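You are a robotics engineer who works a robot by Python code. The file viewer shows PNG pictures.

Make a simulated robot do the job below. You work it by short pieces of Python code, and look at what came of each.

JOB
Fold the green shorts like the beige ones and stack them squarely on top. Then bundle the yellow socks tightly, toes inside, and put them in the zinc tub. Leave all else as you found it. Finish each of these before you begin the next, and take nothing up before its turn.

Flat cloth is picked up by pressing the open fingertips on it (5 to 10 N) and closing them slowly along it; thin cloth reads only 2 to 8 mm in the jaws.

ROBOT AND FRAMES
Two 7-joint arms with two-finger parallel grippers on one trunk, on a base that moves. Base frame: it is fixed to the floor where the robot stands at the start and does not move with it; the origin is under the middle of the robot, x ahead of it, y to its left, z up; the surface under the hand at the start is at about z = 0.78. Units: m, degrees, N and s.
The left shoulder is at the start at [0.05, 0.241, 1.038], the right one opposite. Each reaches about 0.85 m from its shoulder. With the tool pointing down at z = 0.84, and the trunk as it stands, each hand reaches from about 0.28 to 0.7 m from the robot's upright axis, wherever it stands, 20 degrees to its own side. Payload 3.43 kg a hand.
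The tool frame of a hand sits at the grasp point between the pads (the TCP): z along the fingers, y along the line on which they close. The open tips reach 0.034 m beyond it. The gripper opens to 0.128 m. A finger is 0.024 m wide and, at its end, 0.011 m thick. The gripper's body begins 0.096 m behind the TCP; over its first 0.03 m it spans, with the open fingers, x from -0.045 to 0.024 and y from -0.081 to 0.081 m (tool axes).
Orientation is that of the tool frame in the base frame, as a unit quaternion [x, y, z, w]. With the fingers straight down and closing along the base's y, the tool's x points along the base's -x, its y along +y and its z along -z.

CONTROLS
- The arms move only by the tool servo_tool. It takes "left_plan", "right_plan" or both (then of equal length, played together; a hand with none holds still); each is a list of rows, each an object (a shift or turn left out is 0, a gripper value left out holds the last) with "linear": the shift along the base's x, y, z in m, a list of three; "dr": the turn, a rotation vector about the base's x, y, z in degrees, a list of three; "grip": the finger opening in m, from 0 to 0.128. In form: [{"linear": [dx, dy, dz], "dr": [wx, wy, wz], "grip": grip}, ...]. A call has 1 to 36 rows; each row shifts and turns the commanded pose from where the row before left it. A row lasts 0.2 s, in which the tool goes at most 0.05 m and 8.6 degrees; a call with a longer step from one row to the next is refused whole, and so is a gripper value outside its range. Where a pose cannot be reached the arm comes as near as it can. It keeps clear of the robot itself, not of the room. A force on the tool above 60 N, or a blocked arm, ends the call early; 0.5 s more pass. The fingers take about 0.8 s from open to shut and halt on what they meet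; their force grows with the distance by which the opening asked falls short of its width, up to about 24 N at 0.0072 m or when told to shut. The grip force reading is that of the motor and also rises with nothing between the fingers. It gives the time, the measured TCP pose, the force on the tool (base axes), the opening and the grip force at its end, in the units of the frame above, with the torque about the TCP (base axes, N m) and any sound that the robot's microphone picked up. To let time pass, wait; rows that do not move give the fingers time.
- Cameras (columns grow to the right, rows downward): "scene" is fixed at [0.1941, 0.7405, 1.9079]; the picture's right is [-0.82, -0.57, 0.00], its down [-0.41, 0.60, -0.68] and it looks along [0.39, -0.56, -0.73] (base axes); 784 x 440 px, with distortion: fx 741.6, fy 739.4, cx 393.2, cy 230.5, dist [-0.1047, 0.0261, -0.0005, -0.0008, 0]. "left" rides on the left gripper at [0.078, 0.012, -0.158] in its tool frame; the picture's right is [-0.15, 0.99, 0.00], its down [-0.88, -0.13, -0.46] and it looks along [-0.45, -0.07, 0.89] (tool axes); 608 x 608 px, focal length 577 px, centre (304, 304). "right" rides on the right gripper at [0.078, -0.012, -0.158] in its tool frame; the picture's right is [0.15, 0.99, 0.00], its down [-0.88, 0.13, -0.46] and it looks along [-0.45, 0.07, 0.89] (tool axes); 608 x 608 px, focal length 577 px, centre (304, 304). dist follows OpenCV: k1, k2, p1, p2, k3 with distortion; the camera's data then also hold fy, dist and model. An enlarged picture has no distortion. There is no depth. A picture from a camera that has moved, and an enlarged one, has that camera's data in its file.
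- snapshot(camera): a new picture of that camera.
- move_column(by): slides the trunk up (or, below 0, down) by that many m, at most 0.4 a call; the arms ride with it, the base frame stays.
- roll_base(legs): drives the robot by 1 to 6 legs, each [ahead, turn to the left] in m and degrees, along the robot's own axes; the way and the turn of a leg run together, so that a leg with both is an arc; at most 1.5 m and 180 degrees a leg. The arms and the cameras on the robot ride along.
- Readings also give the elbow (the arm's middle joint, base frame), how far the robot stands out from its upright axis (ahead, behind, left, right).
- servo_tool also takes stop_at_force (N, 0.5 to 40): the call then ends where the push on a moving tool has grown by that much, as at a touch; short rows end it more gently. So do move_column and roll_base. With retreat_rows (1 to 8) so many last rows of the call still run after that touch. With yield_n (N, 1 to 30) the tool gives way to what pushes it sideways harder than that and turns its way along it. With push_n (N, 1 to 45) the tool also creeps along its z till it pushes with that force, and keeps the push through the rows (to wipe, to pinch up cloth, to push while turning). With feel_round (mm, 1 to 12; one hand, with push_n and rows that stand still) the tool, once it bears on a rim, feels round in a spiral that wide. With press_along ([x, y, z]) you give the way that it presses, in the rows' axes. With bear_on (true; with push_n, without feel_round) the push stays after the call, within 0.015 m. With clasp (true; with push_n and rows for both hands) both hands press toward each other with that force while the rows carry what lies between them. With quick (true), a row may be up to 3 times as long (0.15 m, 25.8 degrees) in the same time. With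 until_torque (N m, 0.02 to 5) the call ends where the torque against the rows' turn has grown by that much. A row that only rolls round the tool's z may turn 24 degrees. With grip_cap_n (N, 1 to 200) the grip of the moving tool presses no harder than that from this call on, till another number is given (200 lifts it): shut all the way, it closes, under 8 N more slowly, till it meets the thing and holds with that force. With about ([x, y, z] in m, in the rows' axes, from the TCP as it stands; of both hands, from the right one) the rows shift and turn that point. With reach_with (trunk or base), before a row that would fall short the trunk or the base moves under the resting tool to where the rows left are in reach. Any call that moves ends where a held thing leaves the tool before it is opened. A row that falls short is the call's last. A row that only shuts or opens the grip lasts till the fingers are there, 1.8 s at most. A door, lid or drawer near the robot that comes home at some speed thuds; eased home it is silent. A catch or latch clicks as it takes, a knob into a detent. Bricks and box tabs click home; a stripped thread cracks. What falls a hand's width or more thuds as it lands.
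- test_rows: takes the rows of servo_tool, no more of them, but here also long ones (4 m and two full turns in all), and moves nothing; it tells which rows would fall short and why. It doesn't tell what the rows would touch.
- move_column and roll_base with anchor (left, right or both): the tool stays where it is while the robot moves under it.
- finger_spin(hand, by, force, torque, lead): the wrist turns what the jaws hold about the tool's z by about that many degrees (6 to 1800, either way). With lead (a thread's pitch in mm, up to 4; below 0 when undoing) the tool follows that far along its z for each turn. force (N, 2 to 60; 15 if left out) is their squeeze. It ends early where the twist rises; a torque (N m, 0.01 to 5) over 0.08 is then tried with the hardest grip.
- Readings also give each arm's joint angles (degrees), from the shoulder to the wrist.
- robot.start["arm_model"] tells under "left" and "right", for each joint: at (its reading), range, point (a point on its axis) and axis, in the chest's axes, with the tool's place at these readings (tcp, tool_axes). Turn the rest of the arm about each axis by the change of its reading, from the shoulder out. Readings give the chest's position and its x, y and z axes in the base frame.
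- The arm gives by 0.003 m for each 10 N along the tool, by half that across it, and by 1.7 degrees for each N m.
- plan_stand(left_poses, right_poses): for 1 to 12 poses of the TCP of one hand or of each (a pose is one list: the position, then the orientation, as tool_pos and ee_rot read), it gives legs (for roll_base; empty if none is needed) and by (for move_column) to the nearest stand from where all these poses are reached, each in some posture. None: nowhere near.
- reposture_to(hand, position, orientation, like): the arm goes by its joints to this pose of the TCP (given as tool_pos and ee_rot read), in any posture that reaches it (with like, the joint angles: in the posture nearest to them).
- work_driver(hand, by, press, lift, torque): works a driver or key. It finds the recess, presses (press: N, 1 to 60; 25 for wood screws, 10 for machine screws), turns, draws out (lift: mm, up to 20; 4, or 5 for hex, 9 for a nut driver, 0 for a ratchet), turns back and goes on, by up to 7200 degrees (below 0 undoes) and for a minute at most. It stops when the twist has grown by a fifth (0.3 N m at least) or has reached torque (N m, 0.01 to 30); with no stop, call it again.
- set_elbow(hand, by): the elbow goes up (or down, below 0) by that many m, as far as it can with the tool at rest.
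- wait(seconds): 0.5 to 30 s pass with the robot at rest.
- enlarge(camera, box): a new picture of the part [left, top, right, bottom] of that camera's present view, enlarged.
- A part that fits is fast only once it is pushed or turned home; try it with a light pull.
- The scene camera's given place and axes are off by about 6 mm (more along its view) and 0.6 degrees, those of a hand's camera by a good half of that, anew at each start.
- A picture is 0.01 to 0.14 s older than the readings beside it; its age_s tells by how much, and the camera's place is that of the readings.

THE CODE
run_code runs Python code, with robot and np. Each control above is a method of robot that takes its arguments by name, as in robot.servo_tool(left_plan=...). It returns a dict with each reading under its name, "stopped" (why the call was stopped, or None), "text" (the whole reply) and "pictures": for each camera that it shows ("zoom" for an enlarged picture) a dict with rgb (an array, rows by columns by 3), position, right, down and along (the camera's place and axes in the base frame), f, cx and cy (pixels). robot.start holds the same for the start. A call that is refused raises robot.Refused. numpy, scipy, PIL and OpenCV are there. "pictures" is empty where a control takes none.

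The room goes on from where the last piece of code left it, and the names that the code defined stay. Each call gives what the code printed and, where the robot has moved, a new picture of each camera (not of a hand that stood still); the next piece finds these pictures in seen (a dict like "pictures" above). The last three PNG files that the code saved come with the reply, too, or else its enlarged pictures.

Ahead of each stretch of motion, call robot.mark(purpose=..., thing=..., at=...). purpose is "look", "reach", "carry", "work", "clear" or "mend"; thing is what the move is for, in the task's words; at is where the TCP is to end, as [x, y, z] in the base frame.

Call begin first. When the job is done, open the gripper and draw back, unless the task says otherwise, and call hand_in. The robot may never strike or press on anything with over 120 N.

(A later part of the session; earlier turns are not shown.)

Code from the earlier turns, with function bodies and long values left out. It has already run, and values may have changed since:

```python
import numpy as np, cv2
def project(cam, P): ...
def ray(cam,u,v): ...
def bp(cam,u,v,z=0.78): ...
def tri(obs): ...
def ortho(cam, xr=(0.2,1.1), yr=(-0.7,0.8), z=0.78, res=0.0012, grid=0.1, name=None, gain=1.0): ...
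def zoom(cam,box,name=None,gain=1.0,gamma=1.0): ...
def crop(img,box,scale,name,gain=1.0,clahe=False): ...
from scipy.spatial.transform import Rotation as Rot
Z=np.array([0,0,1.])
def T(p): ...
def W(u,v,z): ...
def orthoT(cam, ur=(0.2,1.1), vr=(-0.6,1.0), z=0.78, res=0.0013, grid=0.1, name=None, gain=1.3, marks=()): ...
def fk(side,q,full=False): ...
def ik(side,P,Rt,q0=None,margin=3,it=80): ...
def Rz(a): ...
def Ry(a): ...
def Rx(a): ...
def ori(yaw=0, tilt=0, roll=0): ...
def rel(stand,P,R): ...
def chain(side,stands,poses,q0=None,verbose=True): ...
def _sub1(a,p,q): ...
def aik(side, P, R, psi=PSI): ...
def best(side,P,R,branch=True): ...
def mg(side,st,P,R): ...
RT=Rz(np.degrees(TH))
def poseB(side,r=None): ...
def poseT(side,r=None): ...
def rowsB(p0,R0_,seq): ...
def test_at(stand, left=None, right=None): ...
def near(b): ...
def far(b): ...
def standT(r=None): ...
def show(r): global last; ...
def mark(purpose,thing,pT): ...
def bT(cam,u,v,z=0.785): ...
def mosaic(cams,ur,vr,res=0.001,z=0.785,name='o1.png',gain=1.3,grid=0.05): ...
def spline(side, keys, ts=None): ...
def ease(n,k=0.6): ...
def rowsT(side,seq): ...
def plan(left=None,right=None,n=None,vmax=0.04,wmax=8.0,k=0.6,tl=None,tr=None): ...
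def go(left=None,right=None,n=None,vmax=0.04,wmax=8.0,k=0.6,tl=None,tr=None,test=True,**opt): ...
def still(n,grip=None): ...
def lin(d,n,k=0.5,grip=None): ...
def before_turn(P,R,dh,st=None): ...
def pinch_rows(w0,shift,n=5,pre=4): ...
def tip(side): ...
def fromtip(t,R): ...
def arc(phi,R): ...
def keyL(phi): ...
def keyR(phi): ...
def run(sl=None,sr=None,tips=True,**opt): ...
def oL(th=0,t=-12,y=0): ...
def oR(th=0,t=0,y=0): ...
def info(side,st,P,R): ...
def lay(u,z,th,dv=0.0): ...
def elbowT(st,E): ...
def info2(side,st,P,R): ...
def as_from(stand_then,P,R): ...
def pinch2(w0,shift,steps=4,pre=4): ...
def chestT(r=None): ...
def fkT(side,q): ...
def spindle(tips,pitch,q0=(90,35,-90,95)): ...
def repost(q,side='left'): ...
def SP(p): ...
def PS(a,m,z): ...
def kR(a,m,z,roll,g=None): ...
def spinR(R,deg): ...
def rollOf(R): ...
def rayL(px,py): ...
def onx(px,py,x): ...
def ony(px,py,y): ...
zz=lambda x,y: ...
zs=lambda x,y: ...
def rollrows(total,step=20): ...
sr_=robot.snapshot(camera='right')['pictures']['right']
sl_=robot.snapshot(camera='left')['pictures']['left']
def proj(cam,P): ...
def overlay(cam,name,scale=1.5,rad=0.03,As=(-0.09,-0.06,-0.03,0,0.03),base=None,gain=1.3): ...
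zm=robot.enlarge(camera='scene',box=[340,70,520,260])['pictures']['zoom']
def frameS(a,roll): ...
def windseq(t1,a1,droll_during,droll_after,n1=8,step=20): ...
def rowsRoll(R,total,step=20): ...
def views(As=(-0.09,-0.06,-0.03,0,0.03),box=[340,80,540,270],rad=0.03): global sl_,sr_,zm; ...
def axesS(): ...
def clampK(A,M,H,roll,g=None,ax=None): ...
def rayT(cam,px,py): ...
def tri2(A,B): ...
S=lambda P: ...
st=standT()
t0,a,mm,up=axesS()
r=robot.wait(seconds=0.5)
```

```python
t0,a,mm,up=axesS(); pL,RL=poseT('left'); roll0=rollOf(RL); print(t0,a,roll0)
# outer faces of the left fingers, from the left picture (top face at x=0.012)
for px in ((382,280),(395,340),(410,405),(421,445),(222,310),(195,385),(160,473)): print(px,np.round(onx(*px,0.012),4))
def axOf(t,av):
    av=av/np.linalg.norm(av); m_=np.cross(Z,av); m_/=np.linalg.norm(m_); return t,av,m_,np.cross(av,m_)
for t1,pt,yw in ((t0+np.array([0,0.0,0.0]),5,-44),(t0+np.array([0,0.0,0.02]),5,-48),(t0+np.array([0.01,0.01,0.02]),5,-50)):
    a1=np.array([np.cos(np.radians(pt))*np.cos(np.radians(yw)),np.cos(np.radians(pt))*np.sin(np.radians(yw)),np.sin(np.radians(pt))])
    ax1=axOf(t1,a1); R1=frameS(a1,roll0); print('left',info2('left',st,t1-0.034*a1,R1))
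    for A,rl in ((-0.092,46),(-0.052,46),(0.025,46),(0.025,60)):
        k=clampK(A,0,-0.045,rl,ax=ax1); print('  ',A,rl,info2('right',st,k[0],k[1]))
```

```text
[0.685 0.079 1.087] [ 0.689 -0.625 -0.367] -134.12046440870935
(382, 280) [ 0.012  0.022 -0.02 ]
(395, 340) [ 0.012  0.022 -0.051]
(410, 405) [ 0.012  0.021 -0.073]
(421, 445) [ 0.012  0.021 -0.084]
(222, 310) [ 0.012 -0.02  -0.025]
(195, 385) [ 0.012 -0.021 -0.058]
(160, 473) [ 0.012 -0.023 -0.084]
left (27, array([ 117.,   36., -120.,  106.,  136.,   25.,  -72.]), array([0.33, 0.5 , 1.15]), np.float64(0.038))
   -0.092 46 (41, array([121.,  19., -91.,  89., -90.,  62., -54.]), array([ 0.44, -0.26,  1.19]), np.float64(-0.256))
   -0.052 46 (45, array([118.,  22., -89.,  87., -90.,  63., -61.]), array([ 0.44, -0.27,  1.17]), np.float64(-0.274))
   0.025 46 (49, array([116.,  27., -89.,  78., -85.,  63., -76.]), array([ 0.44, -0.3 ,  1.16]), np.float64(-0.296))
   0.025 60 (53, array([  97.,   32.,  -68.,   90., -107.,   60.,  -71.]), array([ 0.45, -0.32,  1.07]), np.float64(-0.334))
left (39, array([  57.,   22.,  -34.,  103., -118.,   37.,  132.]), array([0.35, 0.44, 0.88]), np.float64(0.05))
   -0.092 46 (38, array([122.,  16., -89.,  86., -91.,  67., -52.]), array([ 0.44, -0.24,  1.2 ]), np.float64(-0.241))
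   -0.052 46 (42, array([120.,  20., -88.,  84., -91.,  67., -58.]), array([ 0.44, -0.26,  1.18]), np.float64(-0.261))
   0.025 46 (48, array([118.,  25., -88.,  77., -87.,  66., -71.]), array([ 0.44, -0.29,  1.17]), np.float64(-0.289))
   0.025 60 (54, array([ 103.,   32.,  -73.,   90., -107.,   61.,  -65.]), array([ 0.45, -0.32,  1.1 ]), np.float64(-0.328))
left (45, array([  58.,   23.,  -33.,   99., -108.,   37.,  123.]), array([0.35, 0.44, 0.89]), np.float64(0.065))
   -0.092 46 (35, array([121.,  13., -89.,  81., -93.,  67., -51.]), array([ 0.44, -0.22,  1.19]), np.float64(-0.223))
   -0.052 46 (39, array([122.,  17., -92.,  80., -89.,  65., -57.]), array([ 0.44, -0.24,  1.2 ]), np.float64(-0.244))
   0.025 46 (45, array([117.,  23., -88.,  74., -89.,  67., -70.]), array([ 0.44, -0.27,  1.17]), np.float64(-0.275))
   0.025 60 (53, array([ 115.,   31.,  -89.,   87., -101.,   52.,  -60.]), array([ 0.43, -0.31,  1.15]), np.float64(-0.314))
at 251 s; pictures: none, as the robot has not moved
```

```python
pt,yw=4,-46
a1=np.array([np.cos(np.radians(pt))*np.cos(np.radians(yw)),np.cos(np.radians(pt))*np.sin(np.radians(yw)),np.sin(np.radians(pt))])
t1=t0+np.array([0,0,0.015])
sm=lambda x:(lambda y:y*y*(3-2*y))(np.clip(x,0,1))
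SL=[];SRr=[]
for s in ease(10,0.6):
    ax=axOf(t0*(1-s)+t1*s,a*(1-s)+a1*s); R_=frameS(ax[1],roll0)
    SL.append((ax[0]-0.034*ax[1],R_,None))
    SRr.append(clampK(0.025+(-0.092-0.025)*s,0,-0.04-0.005*s,68-22*sm((s-0.3)/0.7),0.128 if s<0.97 else 0.10,ax=ax))
lp=[{'linear':[0,0,0]}]+rowsT('left',SL); rp=[{'grip':0.128}]+rowsT('right',SRr)
print(max(np.linalg.norm(x.get('dr',[0])) for x in rp),max(np.linalg.norm(x.get('linear',[0])) for x in rp))
t=robot.test_rows(left_plan=lp,right_plan=rp); print(t['text'])
if t['text'].startswith('every row'):
    mark('mend','yellow socks',SRr[-1][0])
    r=robot.servo_tool(left_plan=lp,right_plan=rp); show(r)
    t0,a,mm,up=axesS(); print(S(tip('right')),poseT('right')[1][:,1]@poseT('left')[1][:,1])
    views(box=[360,70,540,220])
```

```text
6.521676038165657 0.015167524559200946
every row is in reach
t 254.7 stopped None stand [0.101 0.052 5.9  ]
left p [0.661 0.103 1.099] yaw/tilt/roll [-139.2   43.8   95. ] F [2.3, -0.6, 4.5] w 0.0079 gf 0.1 q [90.4, 44.5, -82.2, 111.5, -164.1, 16.1, -150.3]
right p [0.627 0.151 1.087] yaw/tilt/roll [-45.9   4.2  45.8] F [0.4, -1.9, 0.4] w 0.1001 gf 0.0 q [117.7, 20.6, -85.3, 93.5, -94.3, 68.2, -50.3]
[-0.093  0.031 -0.03 ] 0.9999637550295415
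at 256 s; pictures: scene, right, left, l.png, r.png, s.png
```

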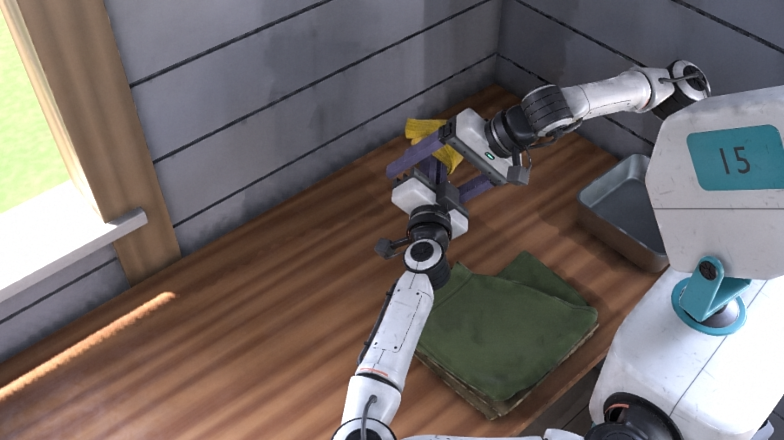

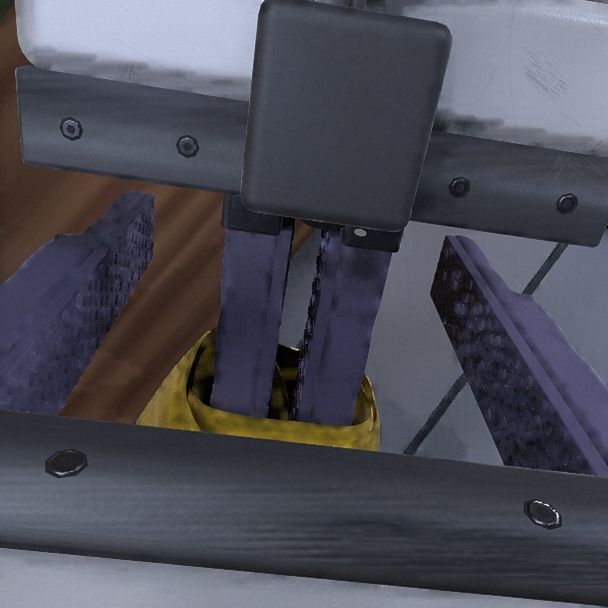

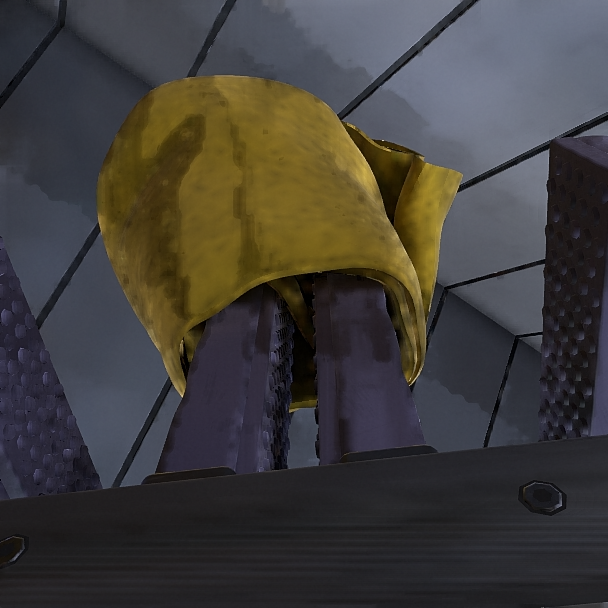

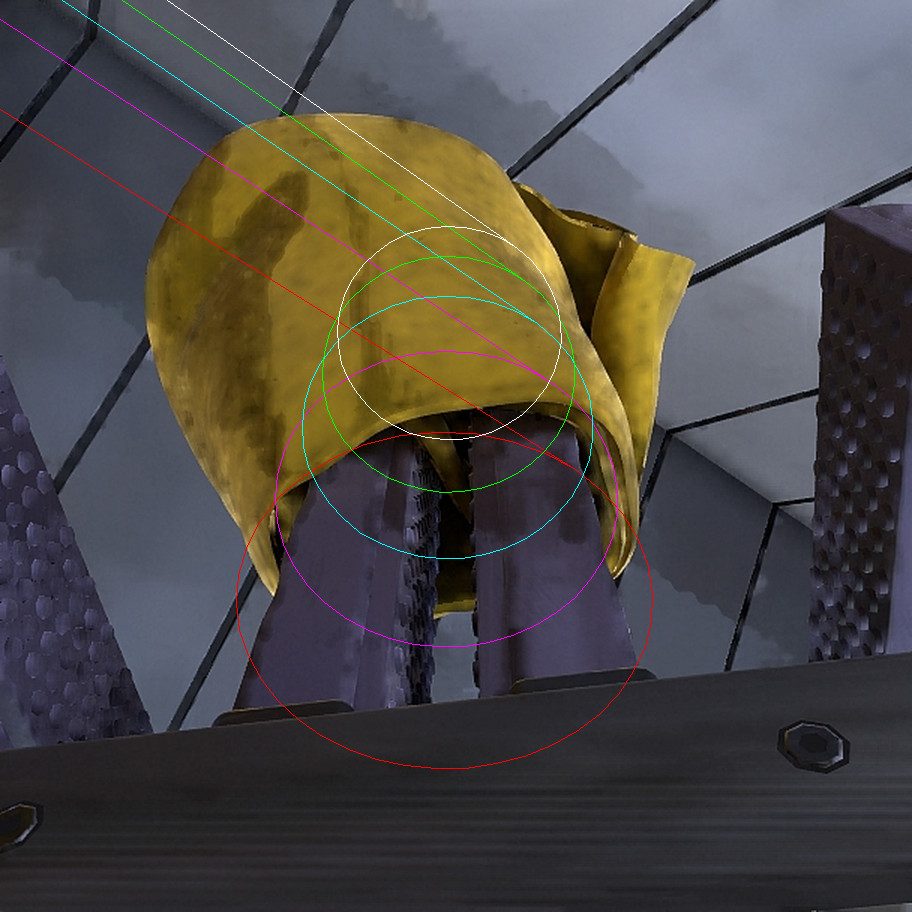

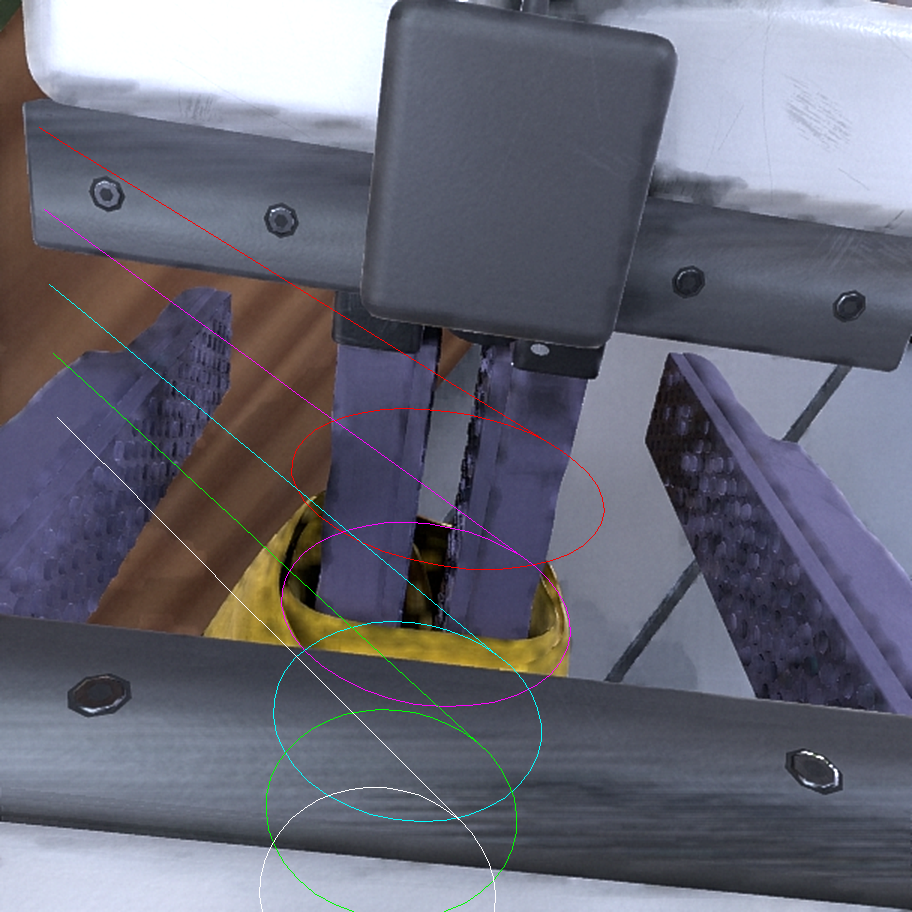

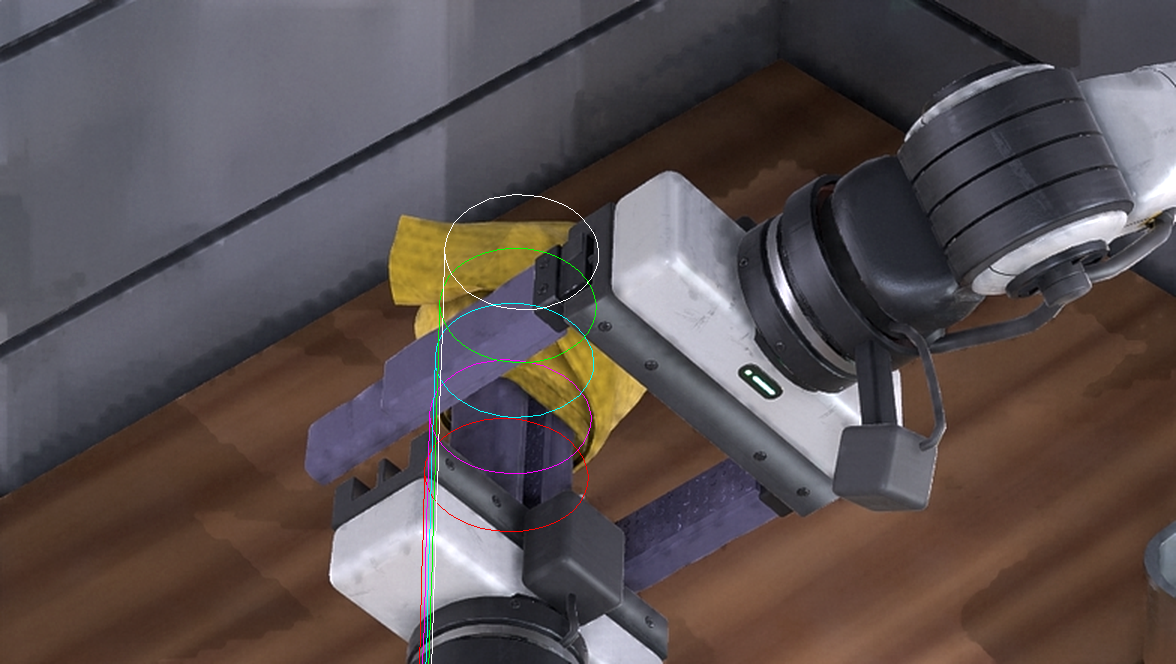

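```python
k=clampK(-0.053,0.0005,-0.045,46)
mark('work','yellow socks',k[0])
d=k[0]-poseT('right')[0]; print(d)
r=robot.servo_tool(right_plan=[{'grip':0.049}]+lin(d,7),stop_at_force=15); show(r)
print(S(tip('right')))
views(box=[360,70,540,220])
```

```text
[ 0.028 -0.029  0.003]
t 258.7 stopped None stand [0.101 0.052 5.9  ]
left p [0.662 0.102 1.099] yaw/tilt/roll [-139.4   43.7   95. ] F [3.7, -3.0, 3.8] w 0.0077 gf 0.2 q [90.4, 44.2, -82.2, 111.3, -164.1, 16.2, -150.3]
right p [0.653 0.123 1.09 ] yaw/tilt/roll [-45.8   4.   45.7] F [-1.3, 2.8, -0.9] w 0.049 gf 1.2 q [116.2, 24.0, -84.7, 91.0, -92.7, 67.8, -56.9]
[-0.054  0.031 -0.03 ]
at 260 s; pictures: scene, right, l.png, r.png, s.png
```

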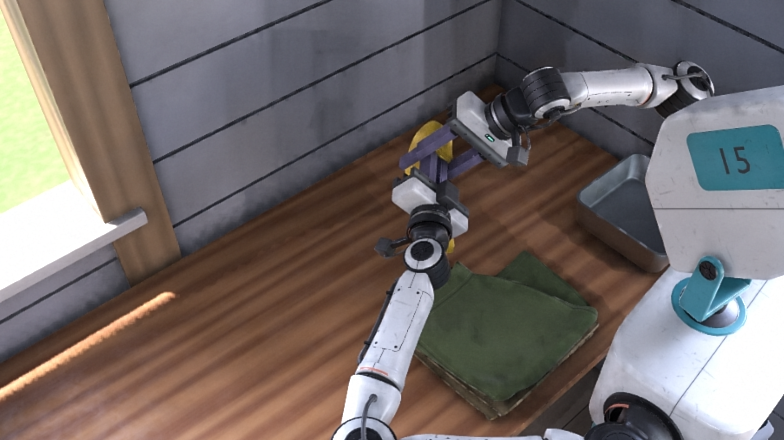

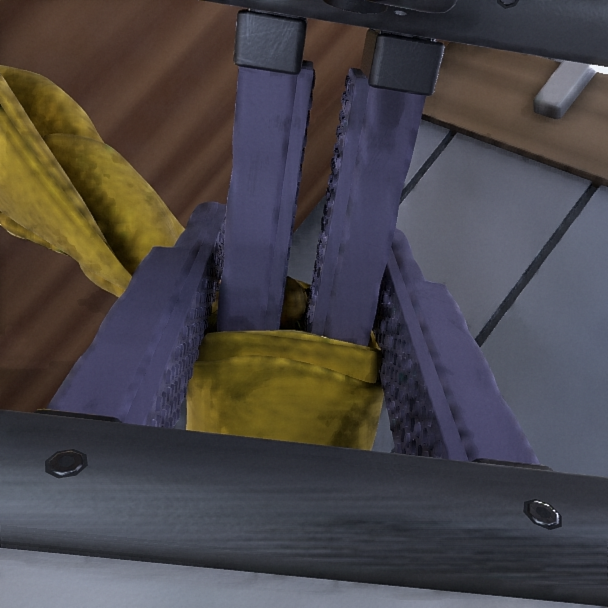

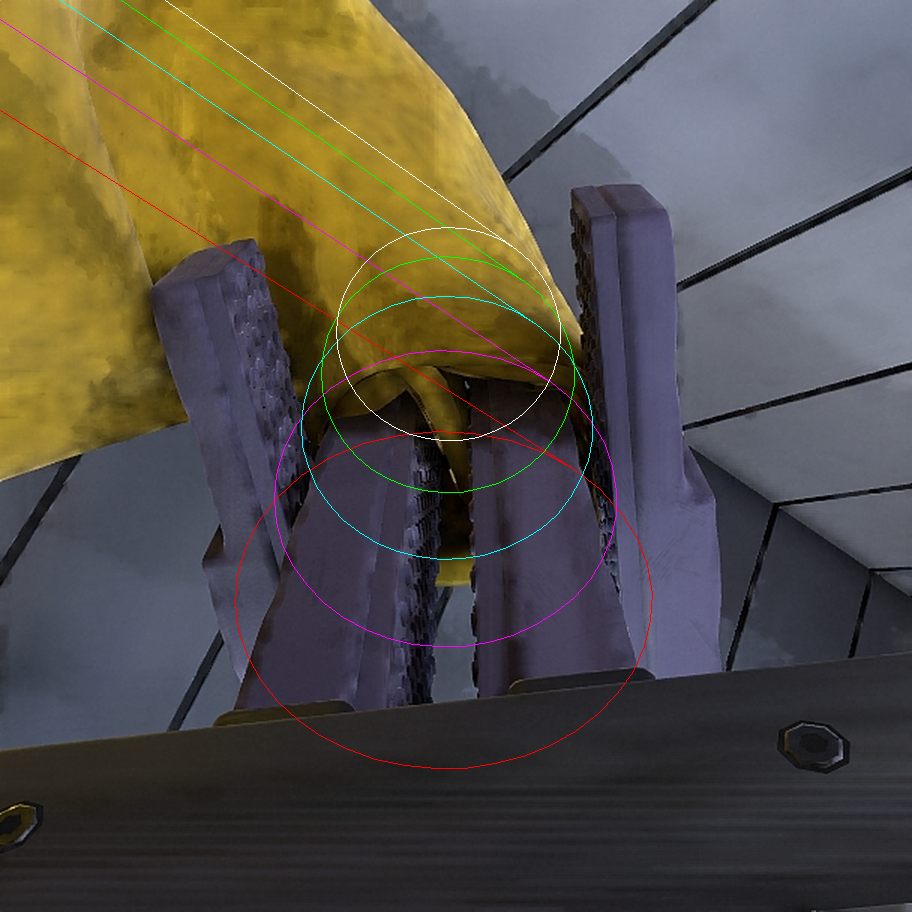

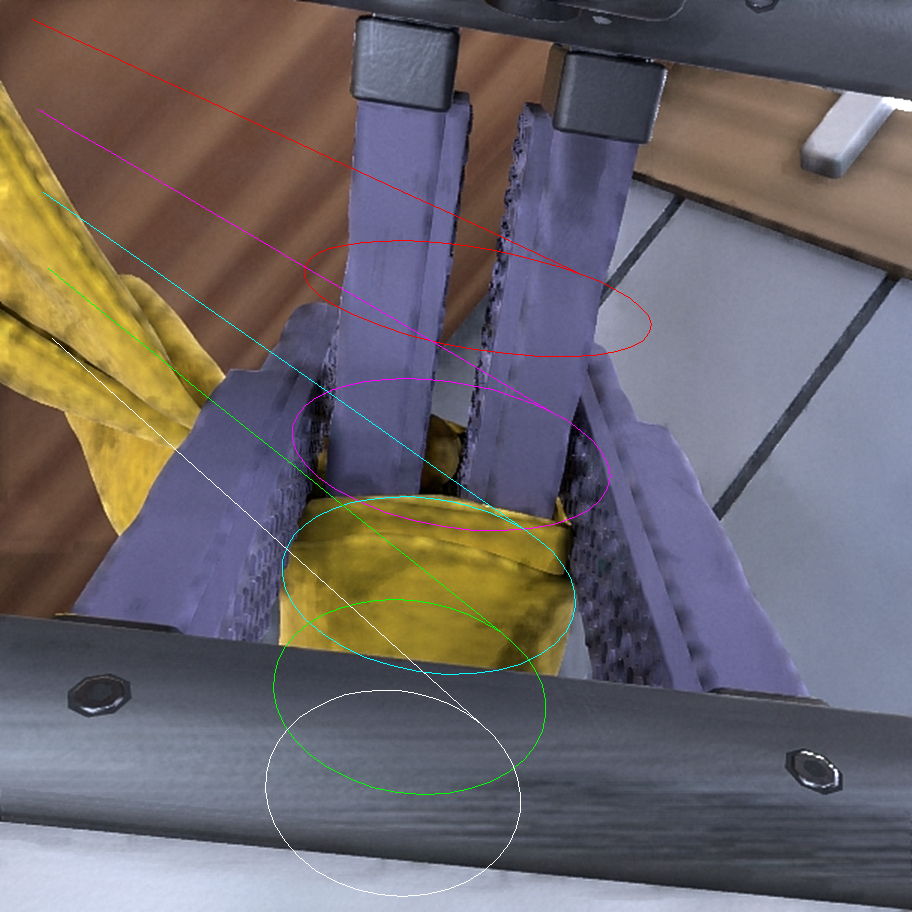

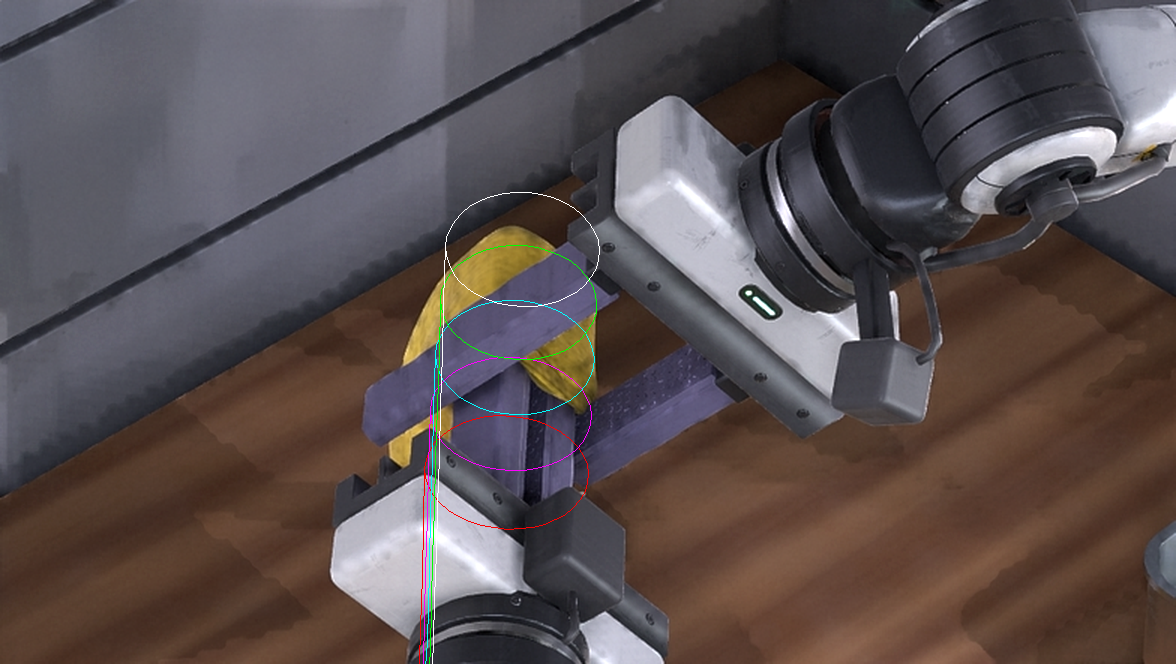

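```python
t0,a,mm,up=axesS(); AX=axesS()
keys=[clampK(-0.03,0.002,-0.04,42,0.11,ax=AX),clampK(0.023,0.004,-0.045,25,0.11,ax=AX)]
for k in keys: print(info2('right',st,k[0],k[1]))
mark('mend','yellow socks',keys[-1][0])
r=robot.servo_tool(left_plan=[{'grip':0.0}]); show(r)
kwp=plan(right=keys,vmax=0.018,wmax=5)
rows=kwp['right_plan']
for x in rows: x.pop('grip',None)
rows=[{'grip':0.11}]+rows
t=robot.test_rows(right_plan=rows); print(t['text'],len(rows))
if t['text'].startswith('every row'):
    r=robot.servo_tool(right_plan=rows); show(r); print(S(tip('right')))
    views(box=[360,70,540,260],rad=0.022)
```

```text
(43, array([121.,  21., -90.,  78., -83.,  69., -67.]), array([ 0.44, -0.27,  1.19]), np.float64(-0.265))
(31, array([ 125.,    9., -101.,   48.,  -65.,   84.,  -89.]), array([ 0.43, -0.2 ,  1.21]), np.float64(-0.203))
t 261.5 stopped None stand [0.101 0.052 5.9  ]
left p [0.662 0.103 1.099] yaw/tilt/roll [-139.3   43.6   95.1] F [1.6, -1.1, 4.5] w 0.0034 gf 18.3 q [90.4, 44.4, -82.2, 111.4, -164.1, 16.1, -150.4]
right p [0.654 0.122 1.091] yaw/tilt/roll [-45.9   4.1  45.8] F [-0.5, 0.9, -1.2] w 0.0485 gf 0.0 q [116.2, 24.1, -84.7, 90.9, -92.8, 67.7, -57.0]
every row is in reach 7
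t 264.4 stopped None stand [0.101 0.052 5.9  ]
left p [0.661 0.103 1.099] yaw/tilt/roll [-139.4   43.7   95. ] F [1.5, -0.8, 3.9] w 0.0034 gf 18.5 q [90.4, 44.5, -82.2, 111.5, -164.1, 16.1, -150.4]
right p [0.707 0.066 1.094] yaw/tilt/roll [-46.1   3.6  25.2] F [0.0, 0.1, -0.3] w 0.1102 gf 0.0 q [117.5, 12.5, -85.5, 55.3, -79.8, 88.8, -83.0]
[ 0.023  0.021 -0.038]
at 266 s; pictures: scene, right, left, l.png, r.png, s.png
```

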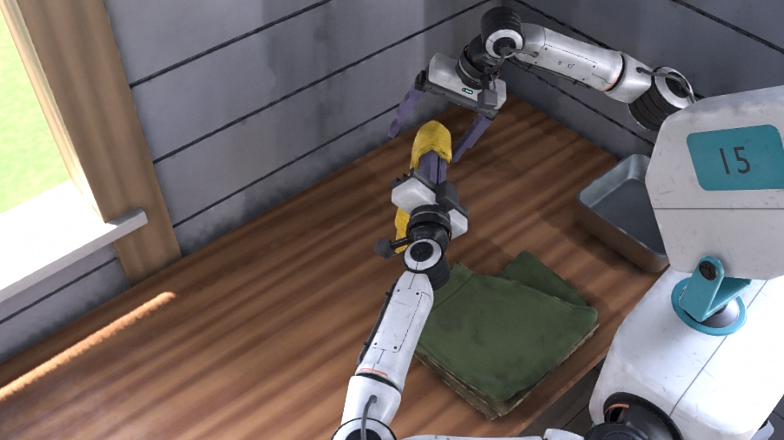

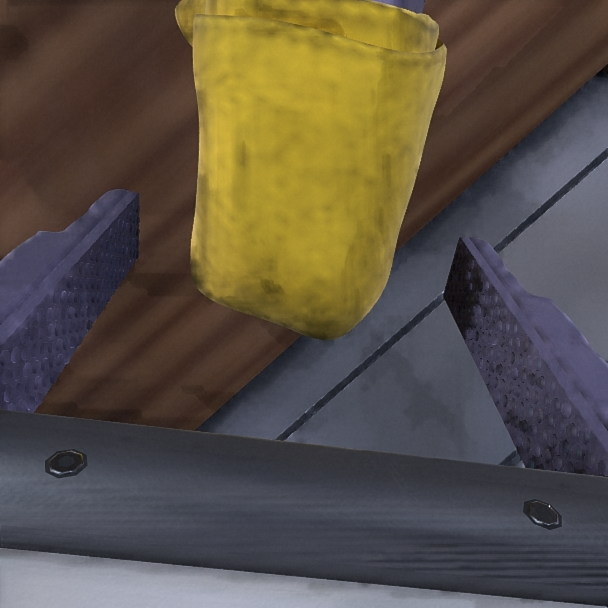

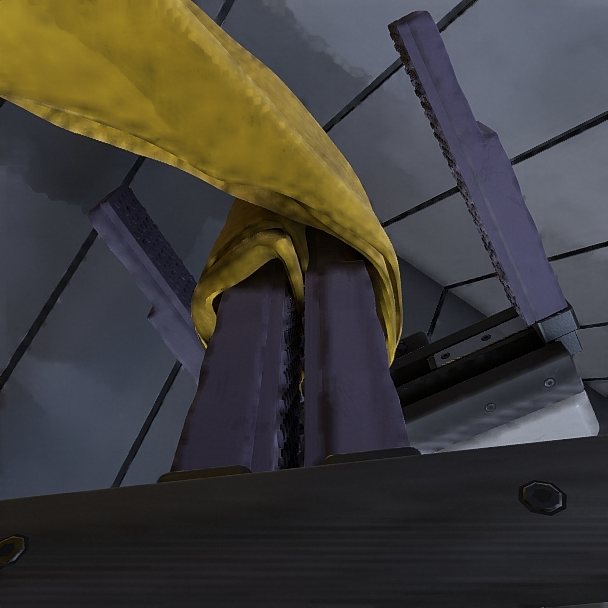

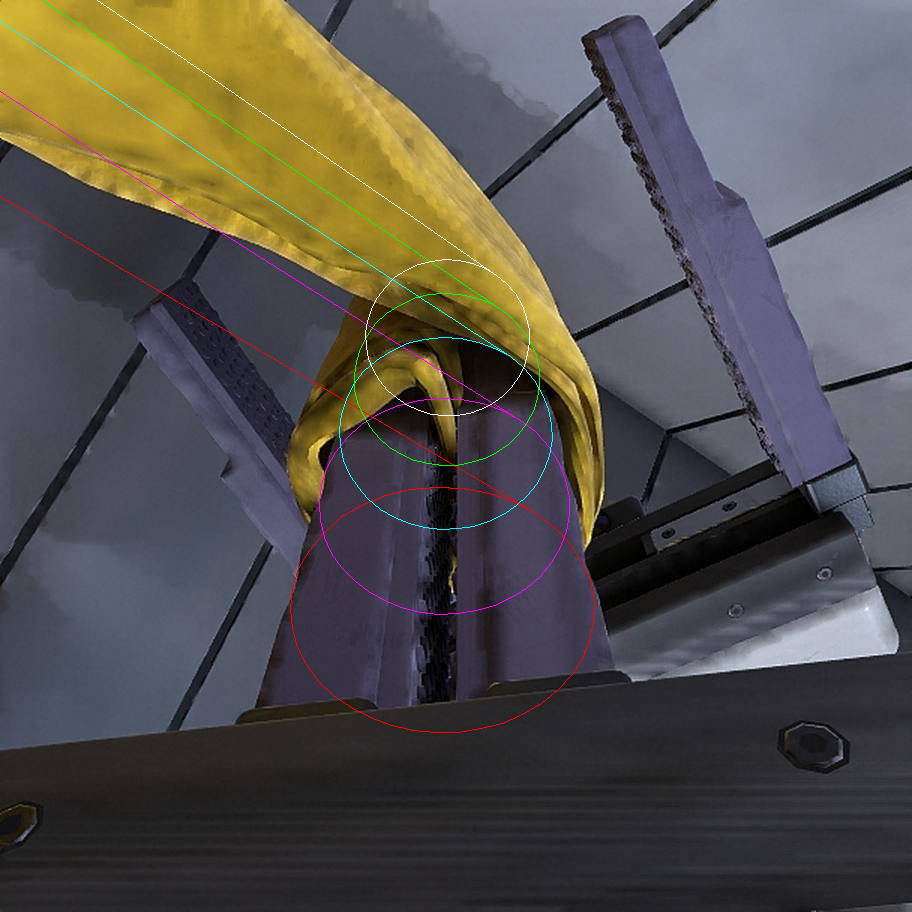

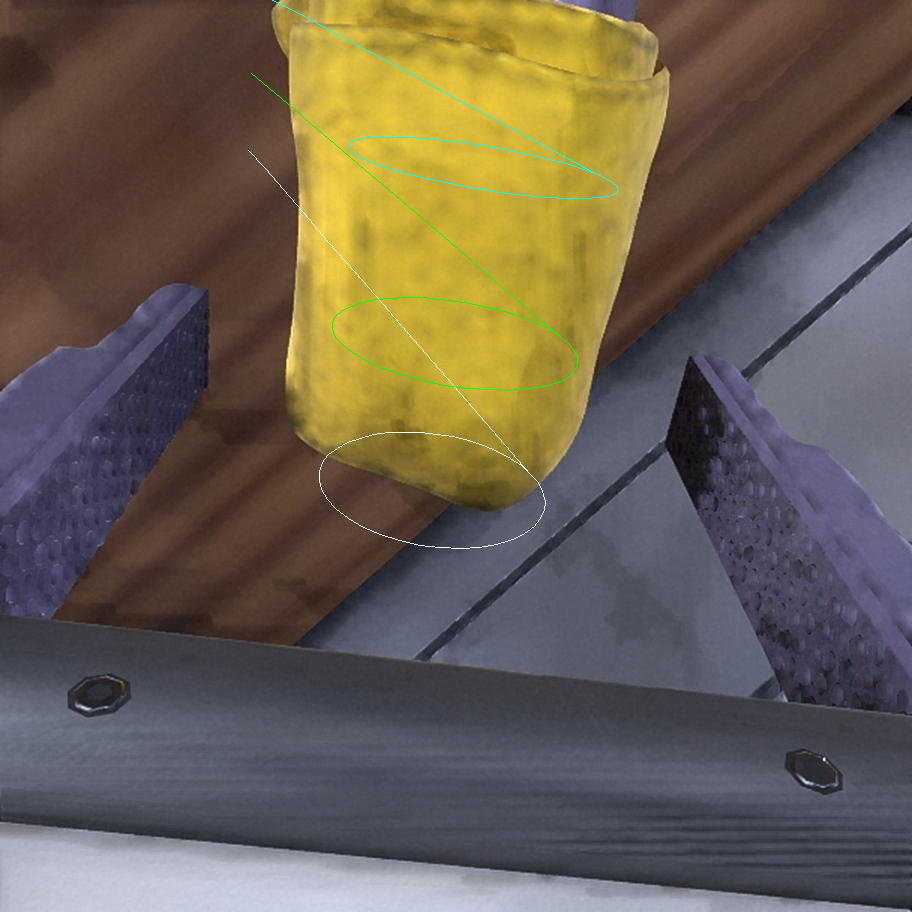

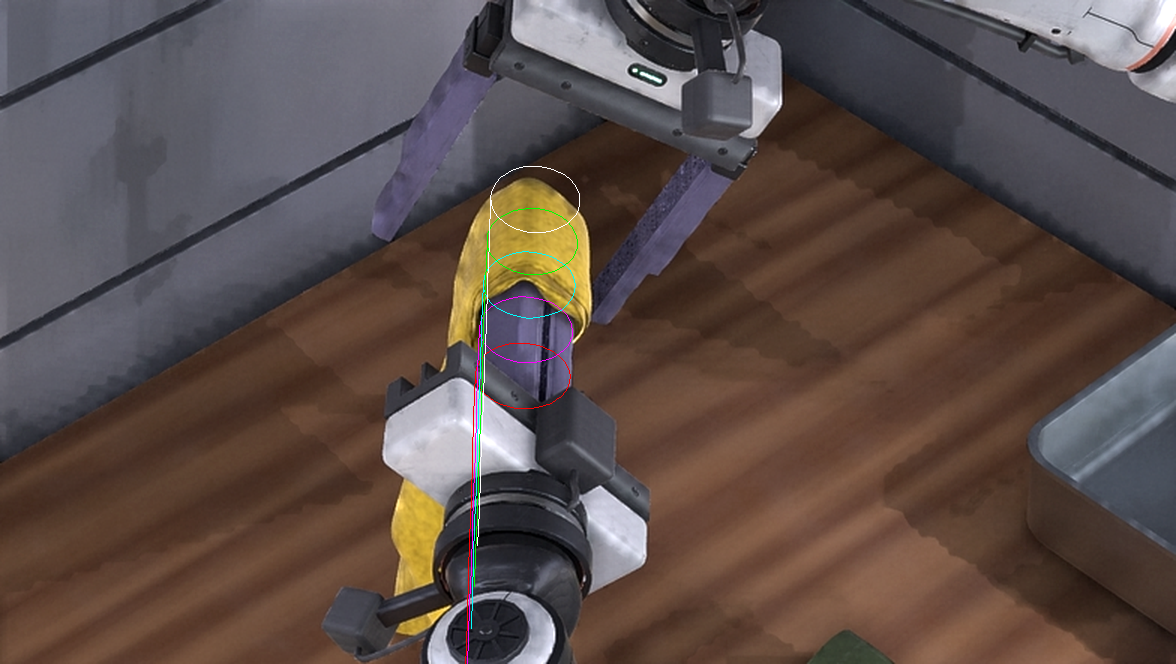

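```python
AX=axesS(); t0,a,mm,up=AX
P_,R_,_=clampK(0.021,0,-0.07,22,ax=AX)
piv=t0+0.021*a
Q=Rot.from_rotvec(R_[:,1]*np.radians(8)).as_matrix()
R2=Q@R_; P2=piv+Q@(P_-piv); print(S(P2+0.034*R2[:,2]),info2('right',st,P2,R2))
mark('mend','yellow socks',P2)
kwp=plan(right=[(P2,R2,0.07)],vmax=0.012,wmax=4)
rows=kwp['right_plan']+[{'grip':0.0}]
t=robot.test_rows(right_plan=rows); print(t['text'],len(rows))
if t['text'].startswith('every row') and S(P2+0.034*R2[:,2])[0]<0.02:
    r=robot.servo_tool(right_plan=rows,grip_cap_n=200); show(r); print(S(tip('right')))
    views(box=[360,70,540,260],rad=0.022)
```

```text
[ 0.011  0.026 -0.064] (29, array([ 121.,    6., -103.,   41.,  -57.,   86.,  -94.]), array([ 0.44, -0.19,  1.2 ]), np.float64(-0.191))
every row is in reach 4
t 269.7 stopped None stand [0.101 0.052 5.9  ]
left p [0.66  0.103 1.099] yaw/tilt/roll [-139.5   43.8   95. ] F [-2.2, 1.1, 4.7] w 0.0034 gf 18.2 q [90.6, 44.7, -82.4, 111.7, -163.9, 15.9, -150.3]
right p [0.708 0.076 1.07 ] yaw/tilt/roll [-42.9  -3.9  22.1] F [3.3, -3.2, 0.3] w 0.0072 gf 19.8 q [113.6, 9.5, -83.5, 46.8, -75.4, 91.1, -89.0]
[ 0.012  0.026 -0.062]
at 270 s; pictures: scene, right, l.png, r.png, s.png
```

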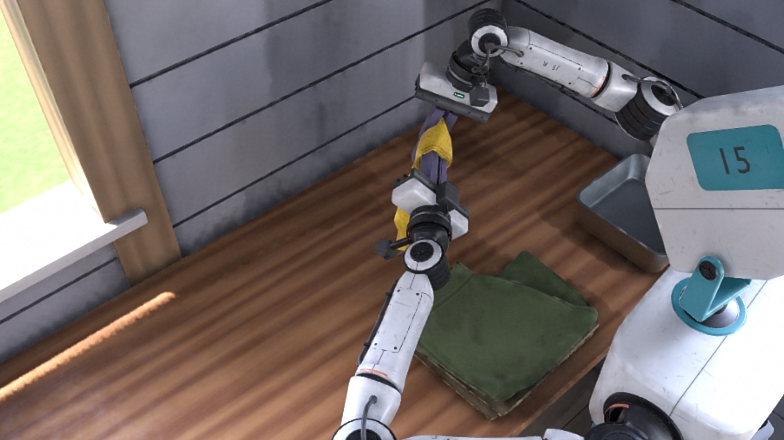

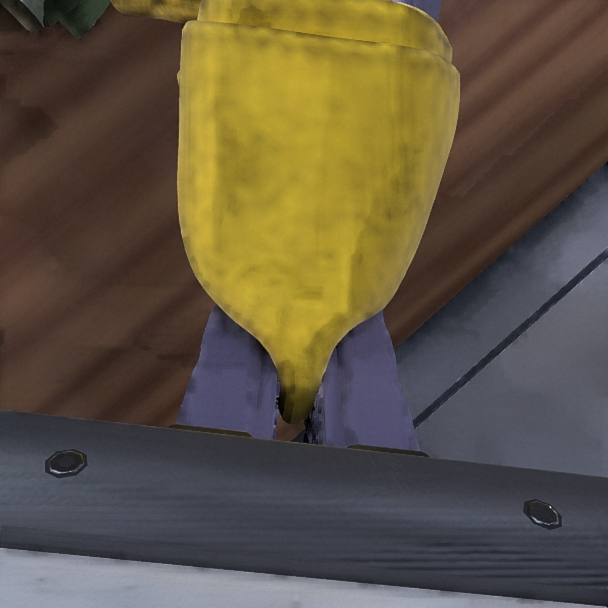

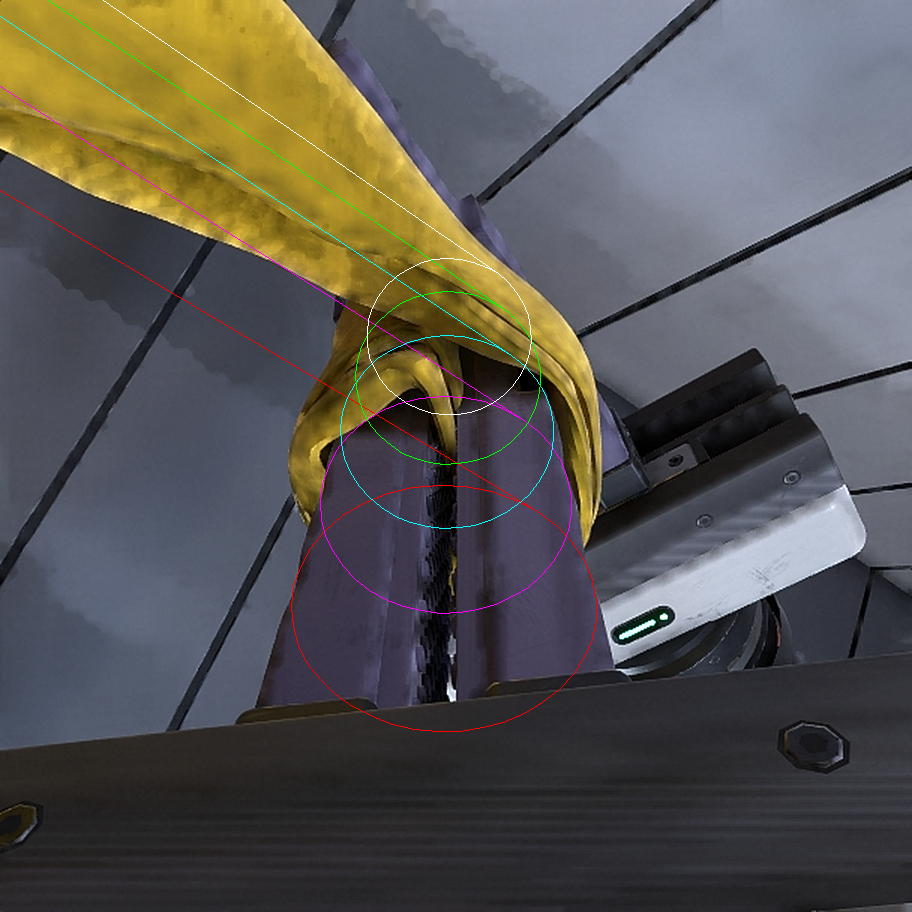

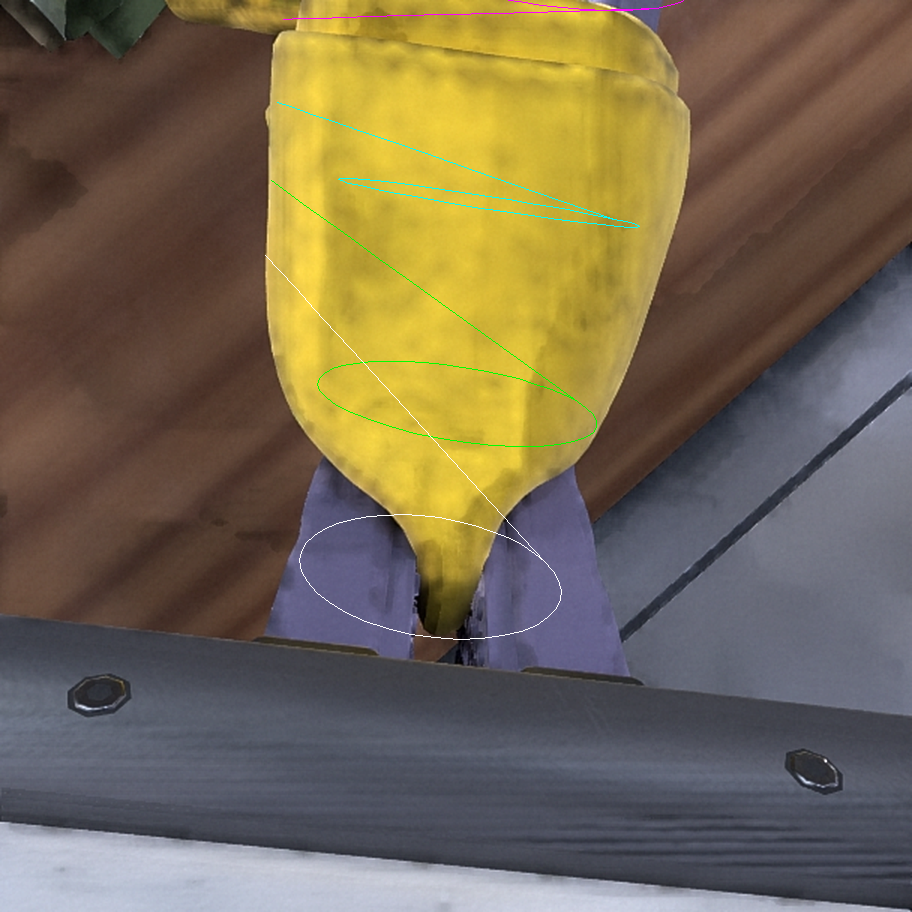

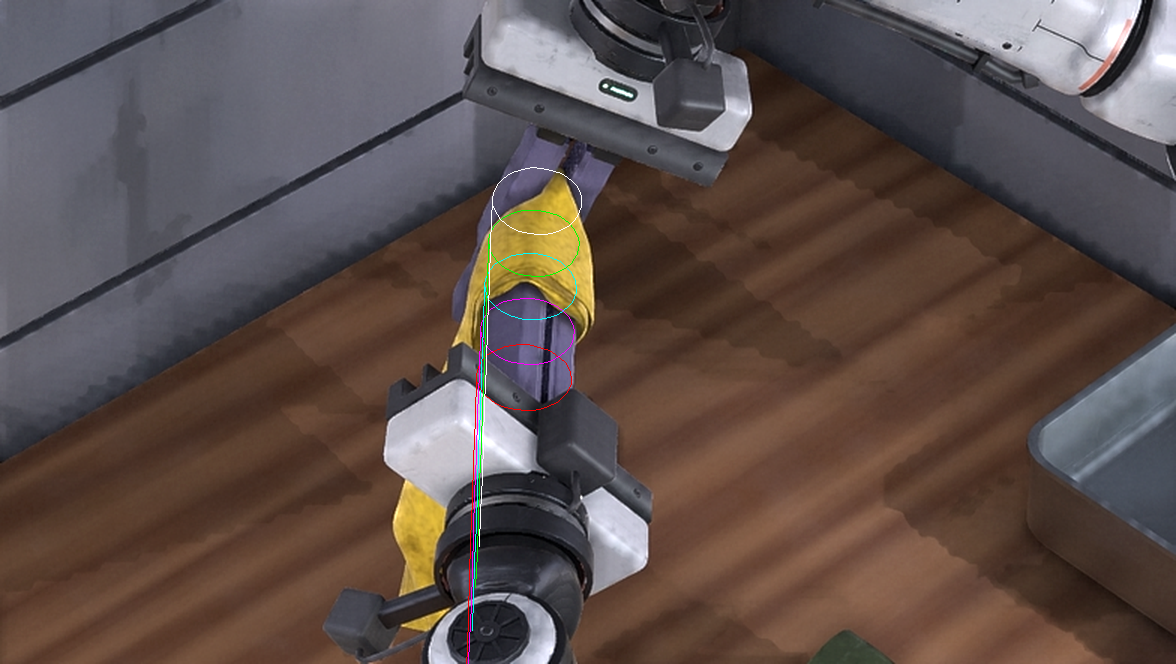

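```python
t0,a,mm,up=axesS(); AX0=axesS()
ab=RT@a
rows=[{'grip':0.013}]
for dr_,dl in ((-10,0.0),(-16,0.002),(-16,0.005),(-12,0.008),(-8,0.011),(-5,0.013),(-4,0.014),(-4,0.014),(-4,0.011),(-3,0.006)):
    rows.append({'dr':[float(x) for x in ab*dr_],'linear':[float(x) for x in -ab*dl]})
t=robot.test_rows(left_plan=rows); print(t['text'])
if t['text'].startswith('every row'):
    mark('clear','yellow socks',poseT('left')[0]-a*0.084)
    r=robot.servo_tool(left_plan=rows); show(r); print(rollOf(poseT('left')[1]))
    def views2(base,As=(-0.09,-0.06,-0.03,0,0.03),box=[360,70,540,260],rad=0.001):
        global sl_,sr_,zm
        sl_=robot.snapshot(camera='left')['pictures']['left']; sr_=robot.snapshot(camera='right')['pictures']['right']
        overlay(sl_,'l.png',As=As,rad=rad,base=base); overlay(sr_,'r.png',As=As,rad=rad,base=base)
        zm=robot.enlarge(camera='scene',box=box)['pictures']['zoom']; overlay(zm,'s.png',1.5,gain=1.1,As=As,rad=rad,base=base)
    views2(t0)
```

```text
every row is in reach
Traceback (most recent call last):
  File "code127", line 9, in <module>
    r=robot.servo_tool(left_plan=rows); show(r); print(rollOf(poseT('left')[1]))
Refused: row 4 steps farther than a row can; nothing moved
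at 270 s; pictures: scene
```

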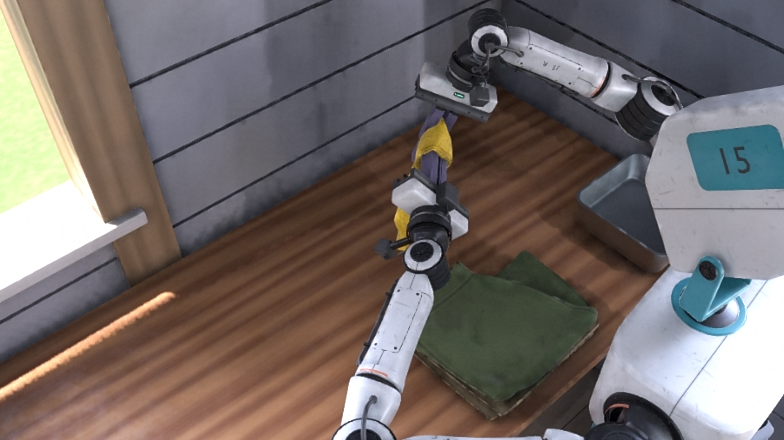

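```python
rows=[{'grip':0.013}]
for dr_,dl in ((-12,0.0),(-20,0.0),(-8,0.003),(-8,0.006),(-8,0.009),(-7,0.012),(-5,0.014),(-4,0.014),(-4,0.013),(-3,0.009),(-2,0.004)):
    rows.append({'dr':[float(x) for x in ab*dr_],'linear':[float(x) for x in -ab*dl]})
def views2(base,As=(-0.09,-0.06,-0.03,0,0.03),box=[360,70,540,260],rad=0.001):
    global sl_,sr_,zm
    sl_=robot.snapshot(camera='left')['pictures']['left']; sr_=robot.snapshot(camera='right')['pictures']['right']
    overlay(sl_,'l.png',As=As,rad=rad,base=base); overlay(sr_,'r.png',As=As,rad=rad,base=base)
    zm=robot.enlarge(camera='scene',box=box)['pictures']['zoom']; overlay(zm,'s.png',1.5,gain=1.1,As=As,rad=rad,base=base)
mark('clear','yellow socks',poseT('left')[0]-a*0.084)
r=robot.servo_tool(left_plan=rows); show(r); print(rollOf(poseT('left')[1]))
views2(t0)
```

```text
t 273.1 stopped None stand [0.101 0.052 5.9  ]
left p [0.603 0.164 1.093] yaw/tilt/roll [ 49.2  54.8 -95.8] F [0.5, -1.1, 4.1] w 0.0132 gf 0.1 q [65.8, 55.6, -53.5, 124.8, -130.6, 21.7, -109.2]
right p [0.707 0.076 1.069] yaw/tilt/roll [-42.8  -3.8  22.1] F [0.2, -0.8, -1.1] w 0.0065 gf 17.6 q [113.6, 9.8, -83.5, 47.5, -75.4, 91.0, -88.8]
144.89424043224815
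at 275 s; pictures: scene, left, l.png, r.png, s.png
```

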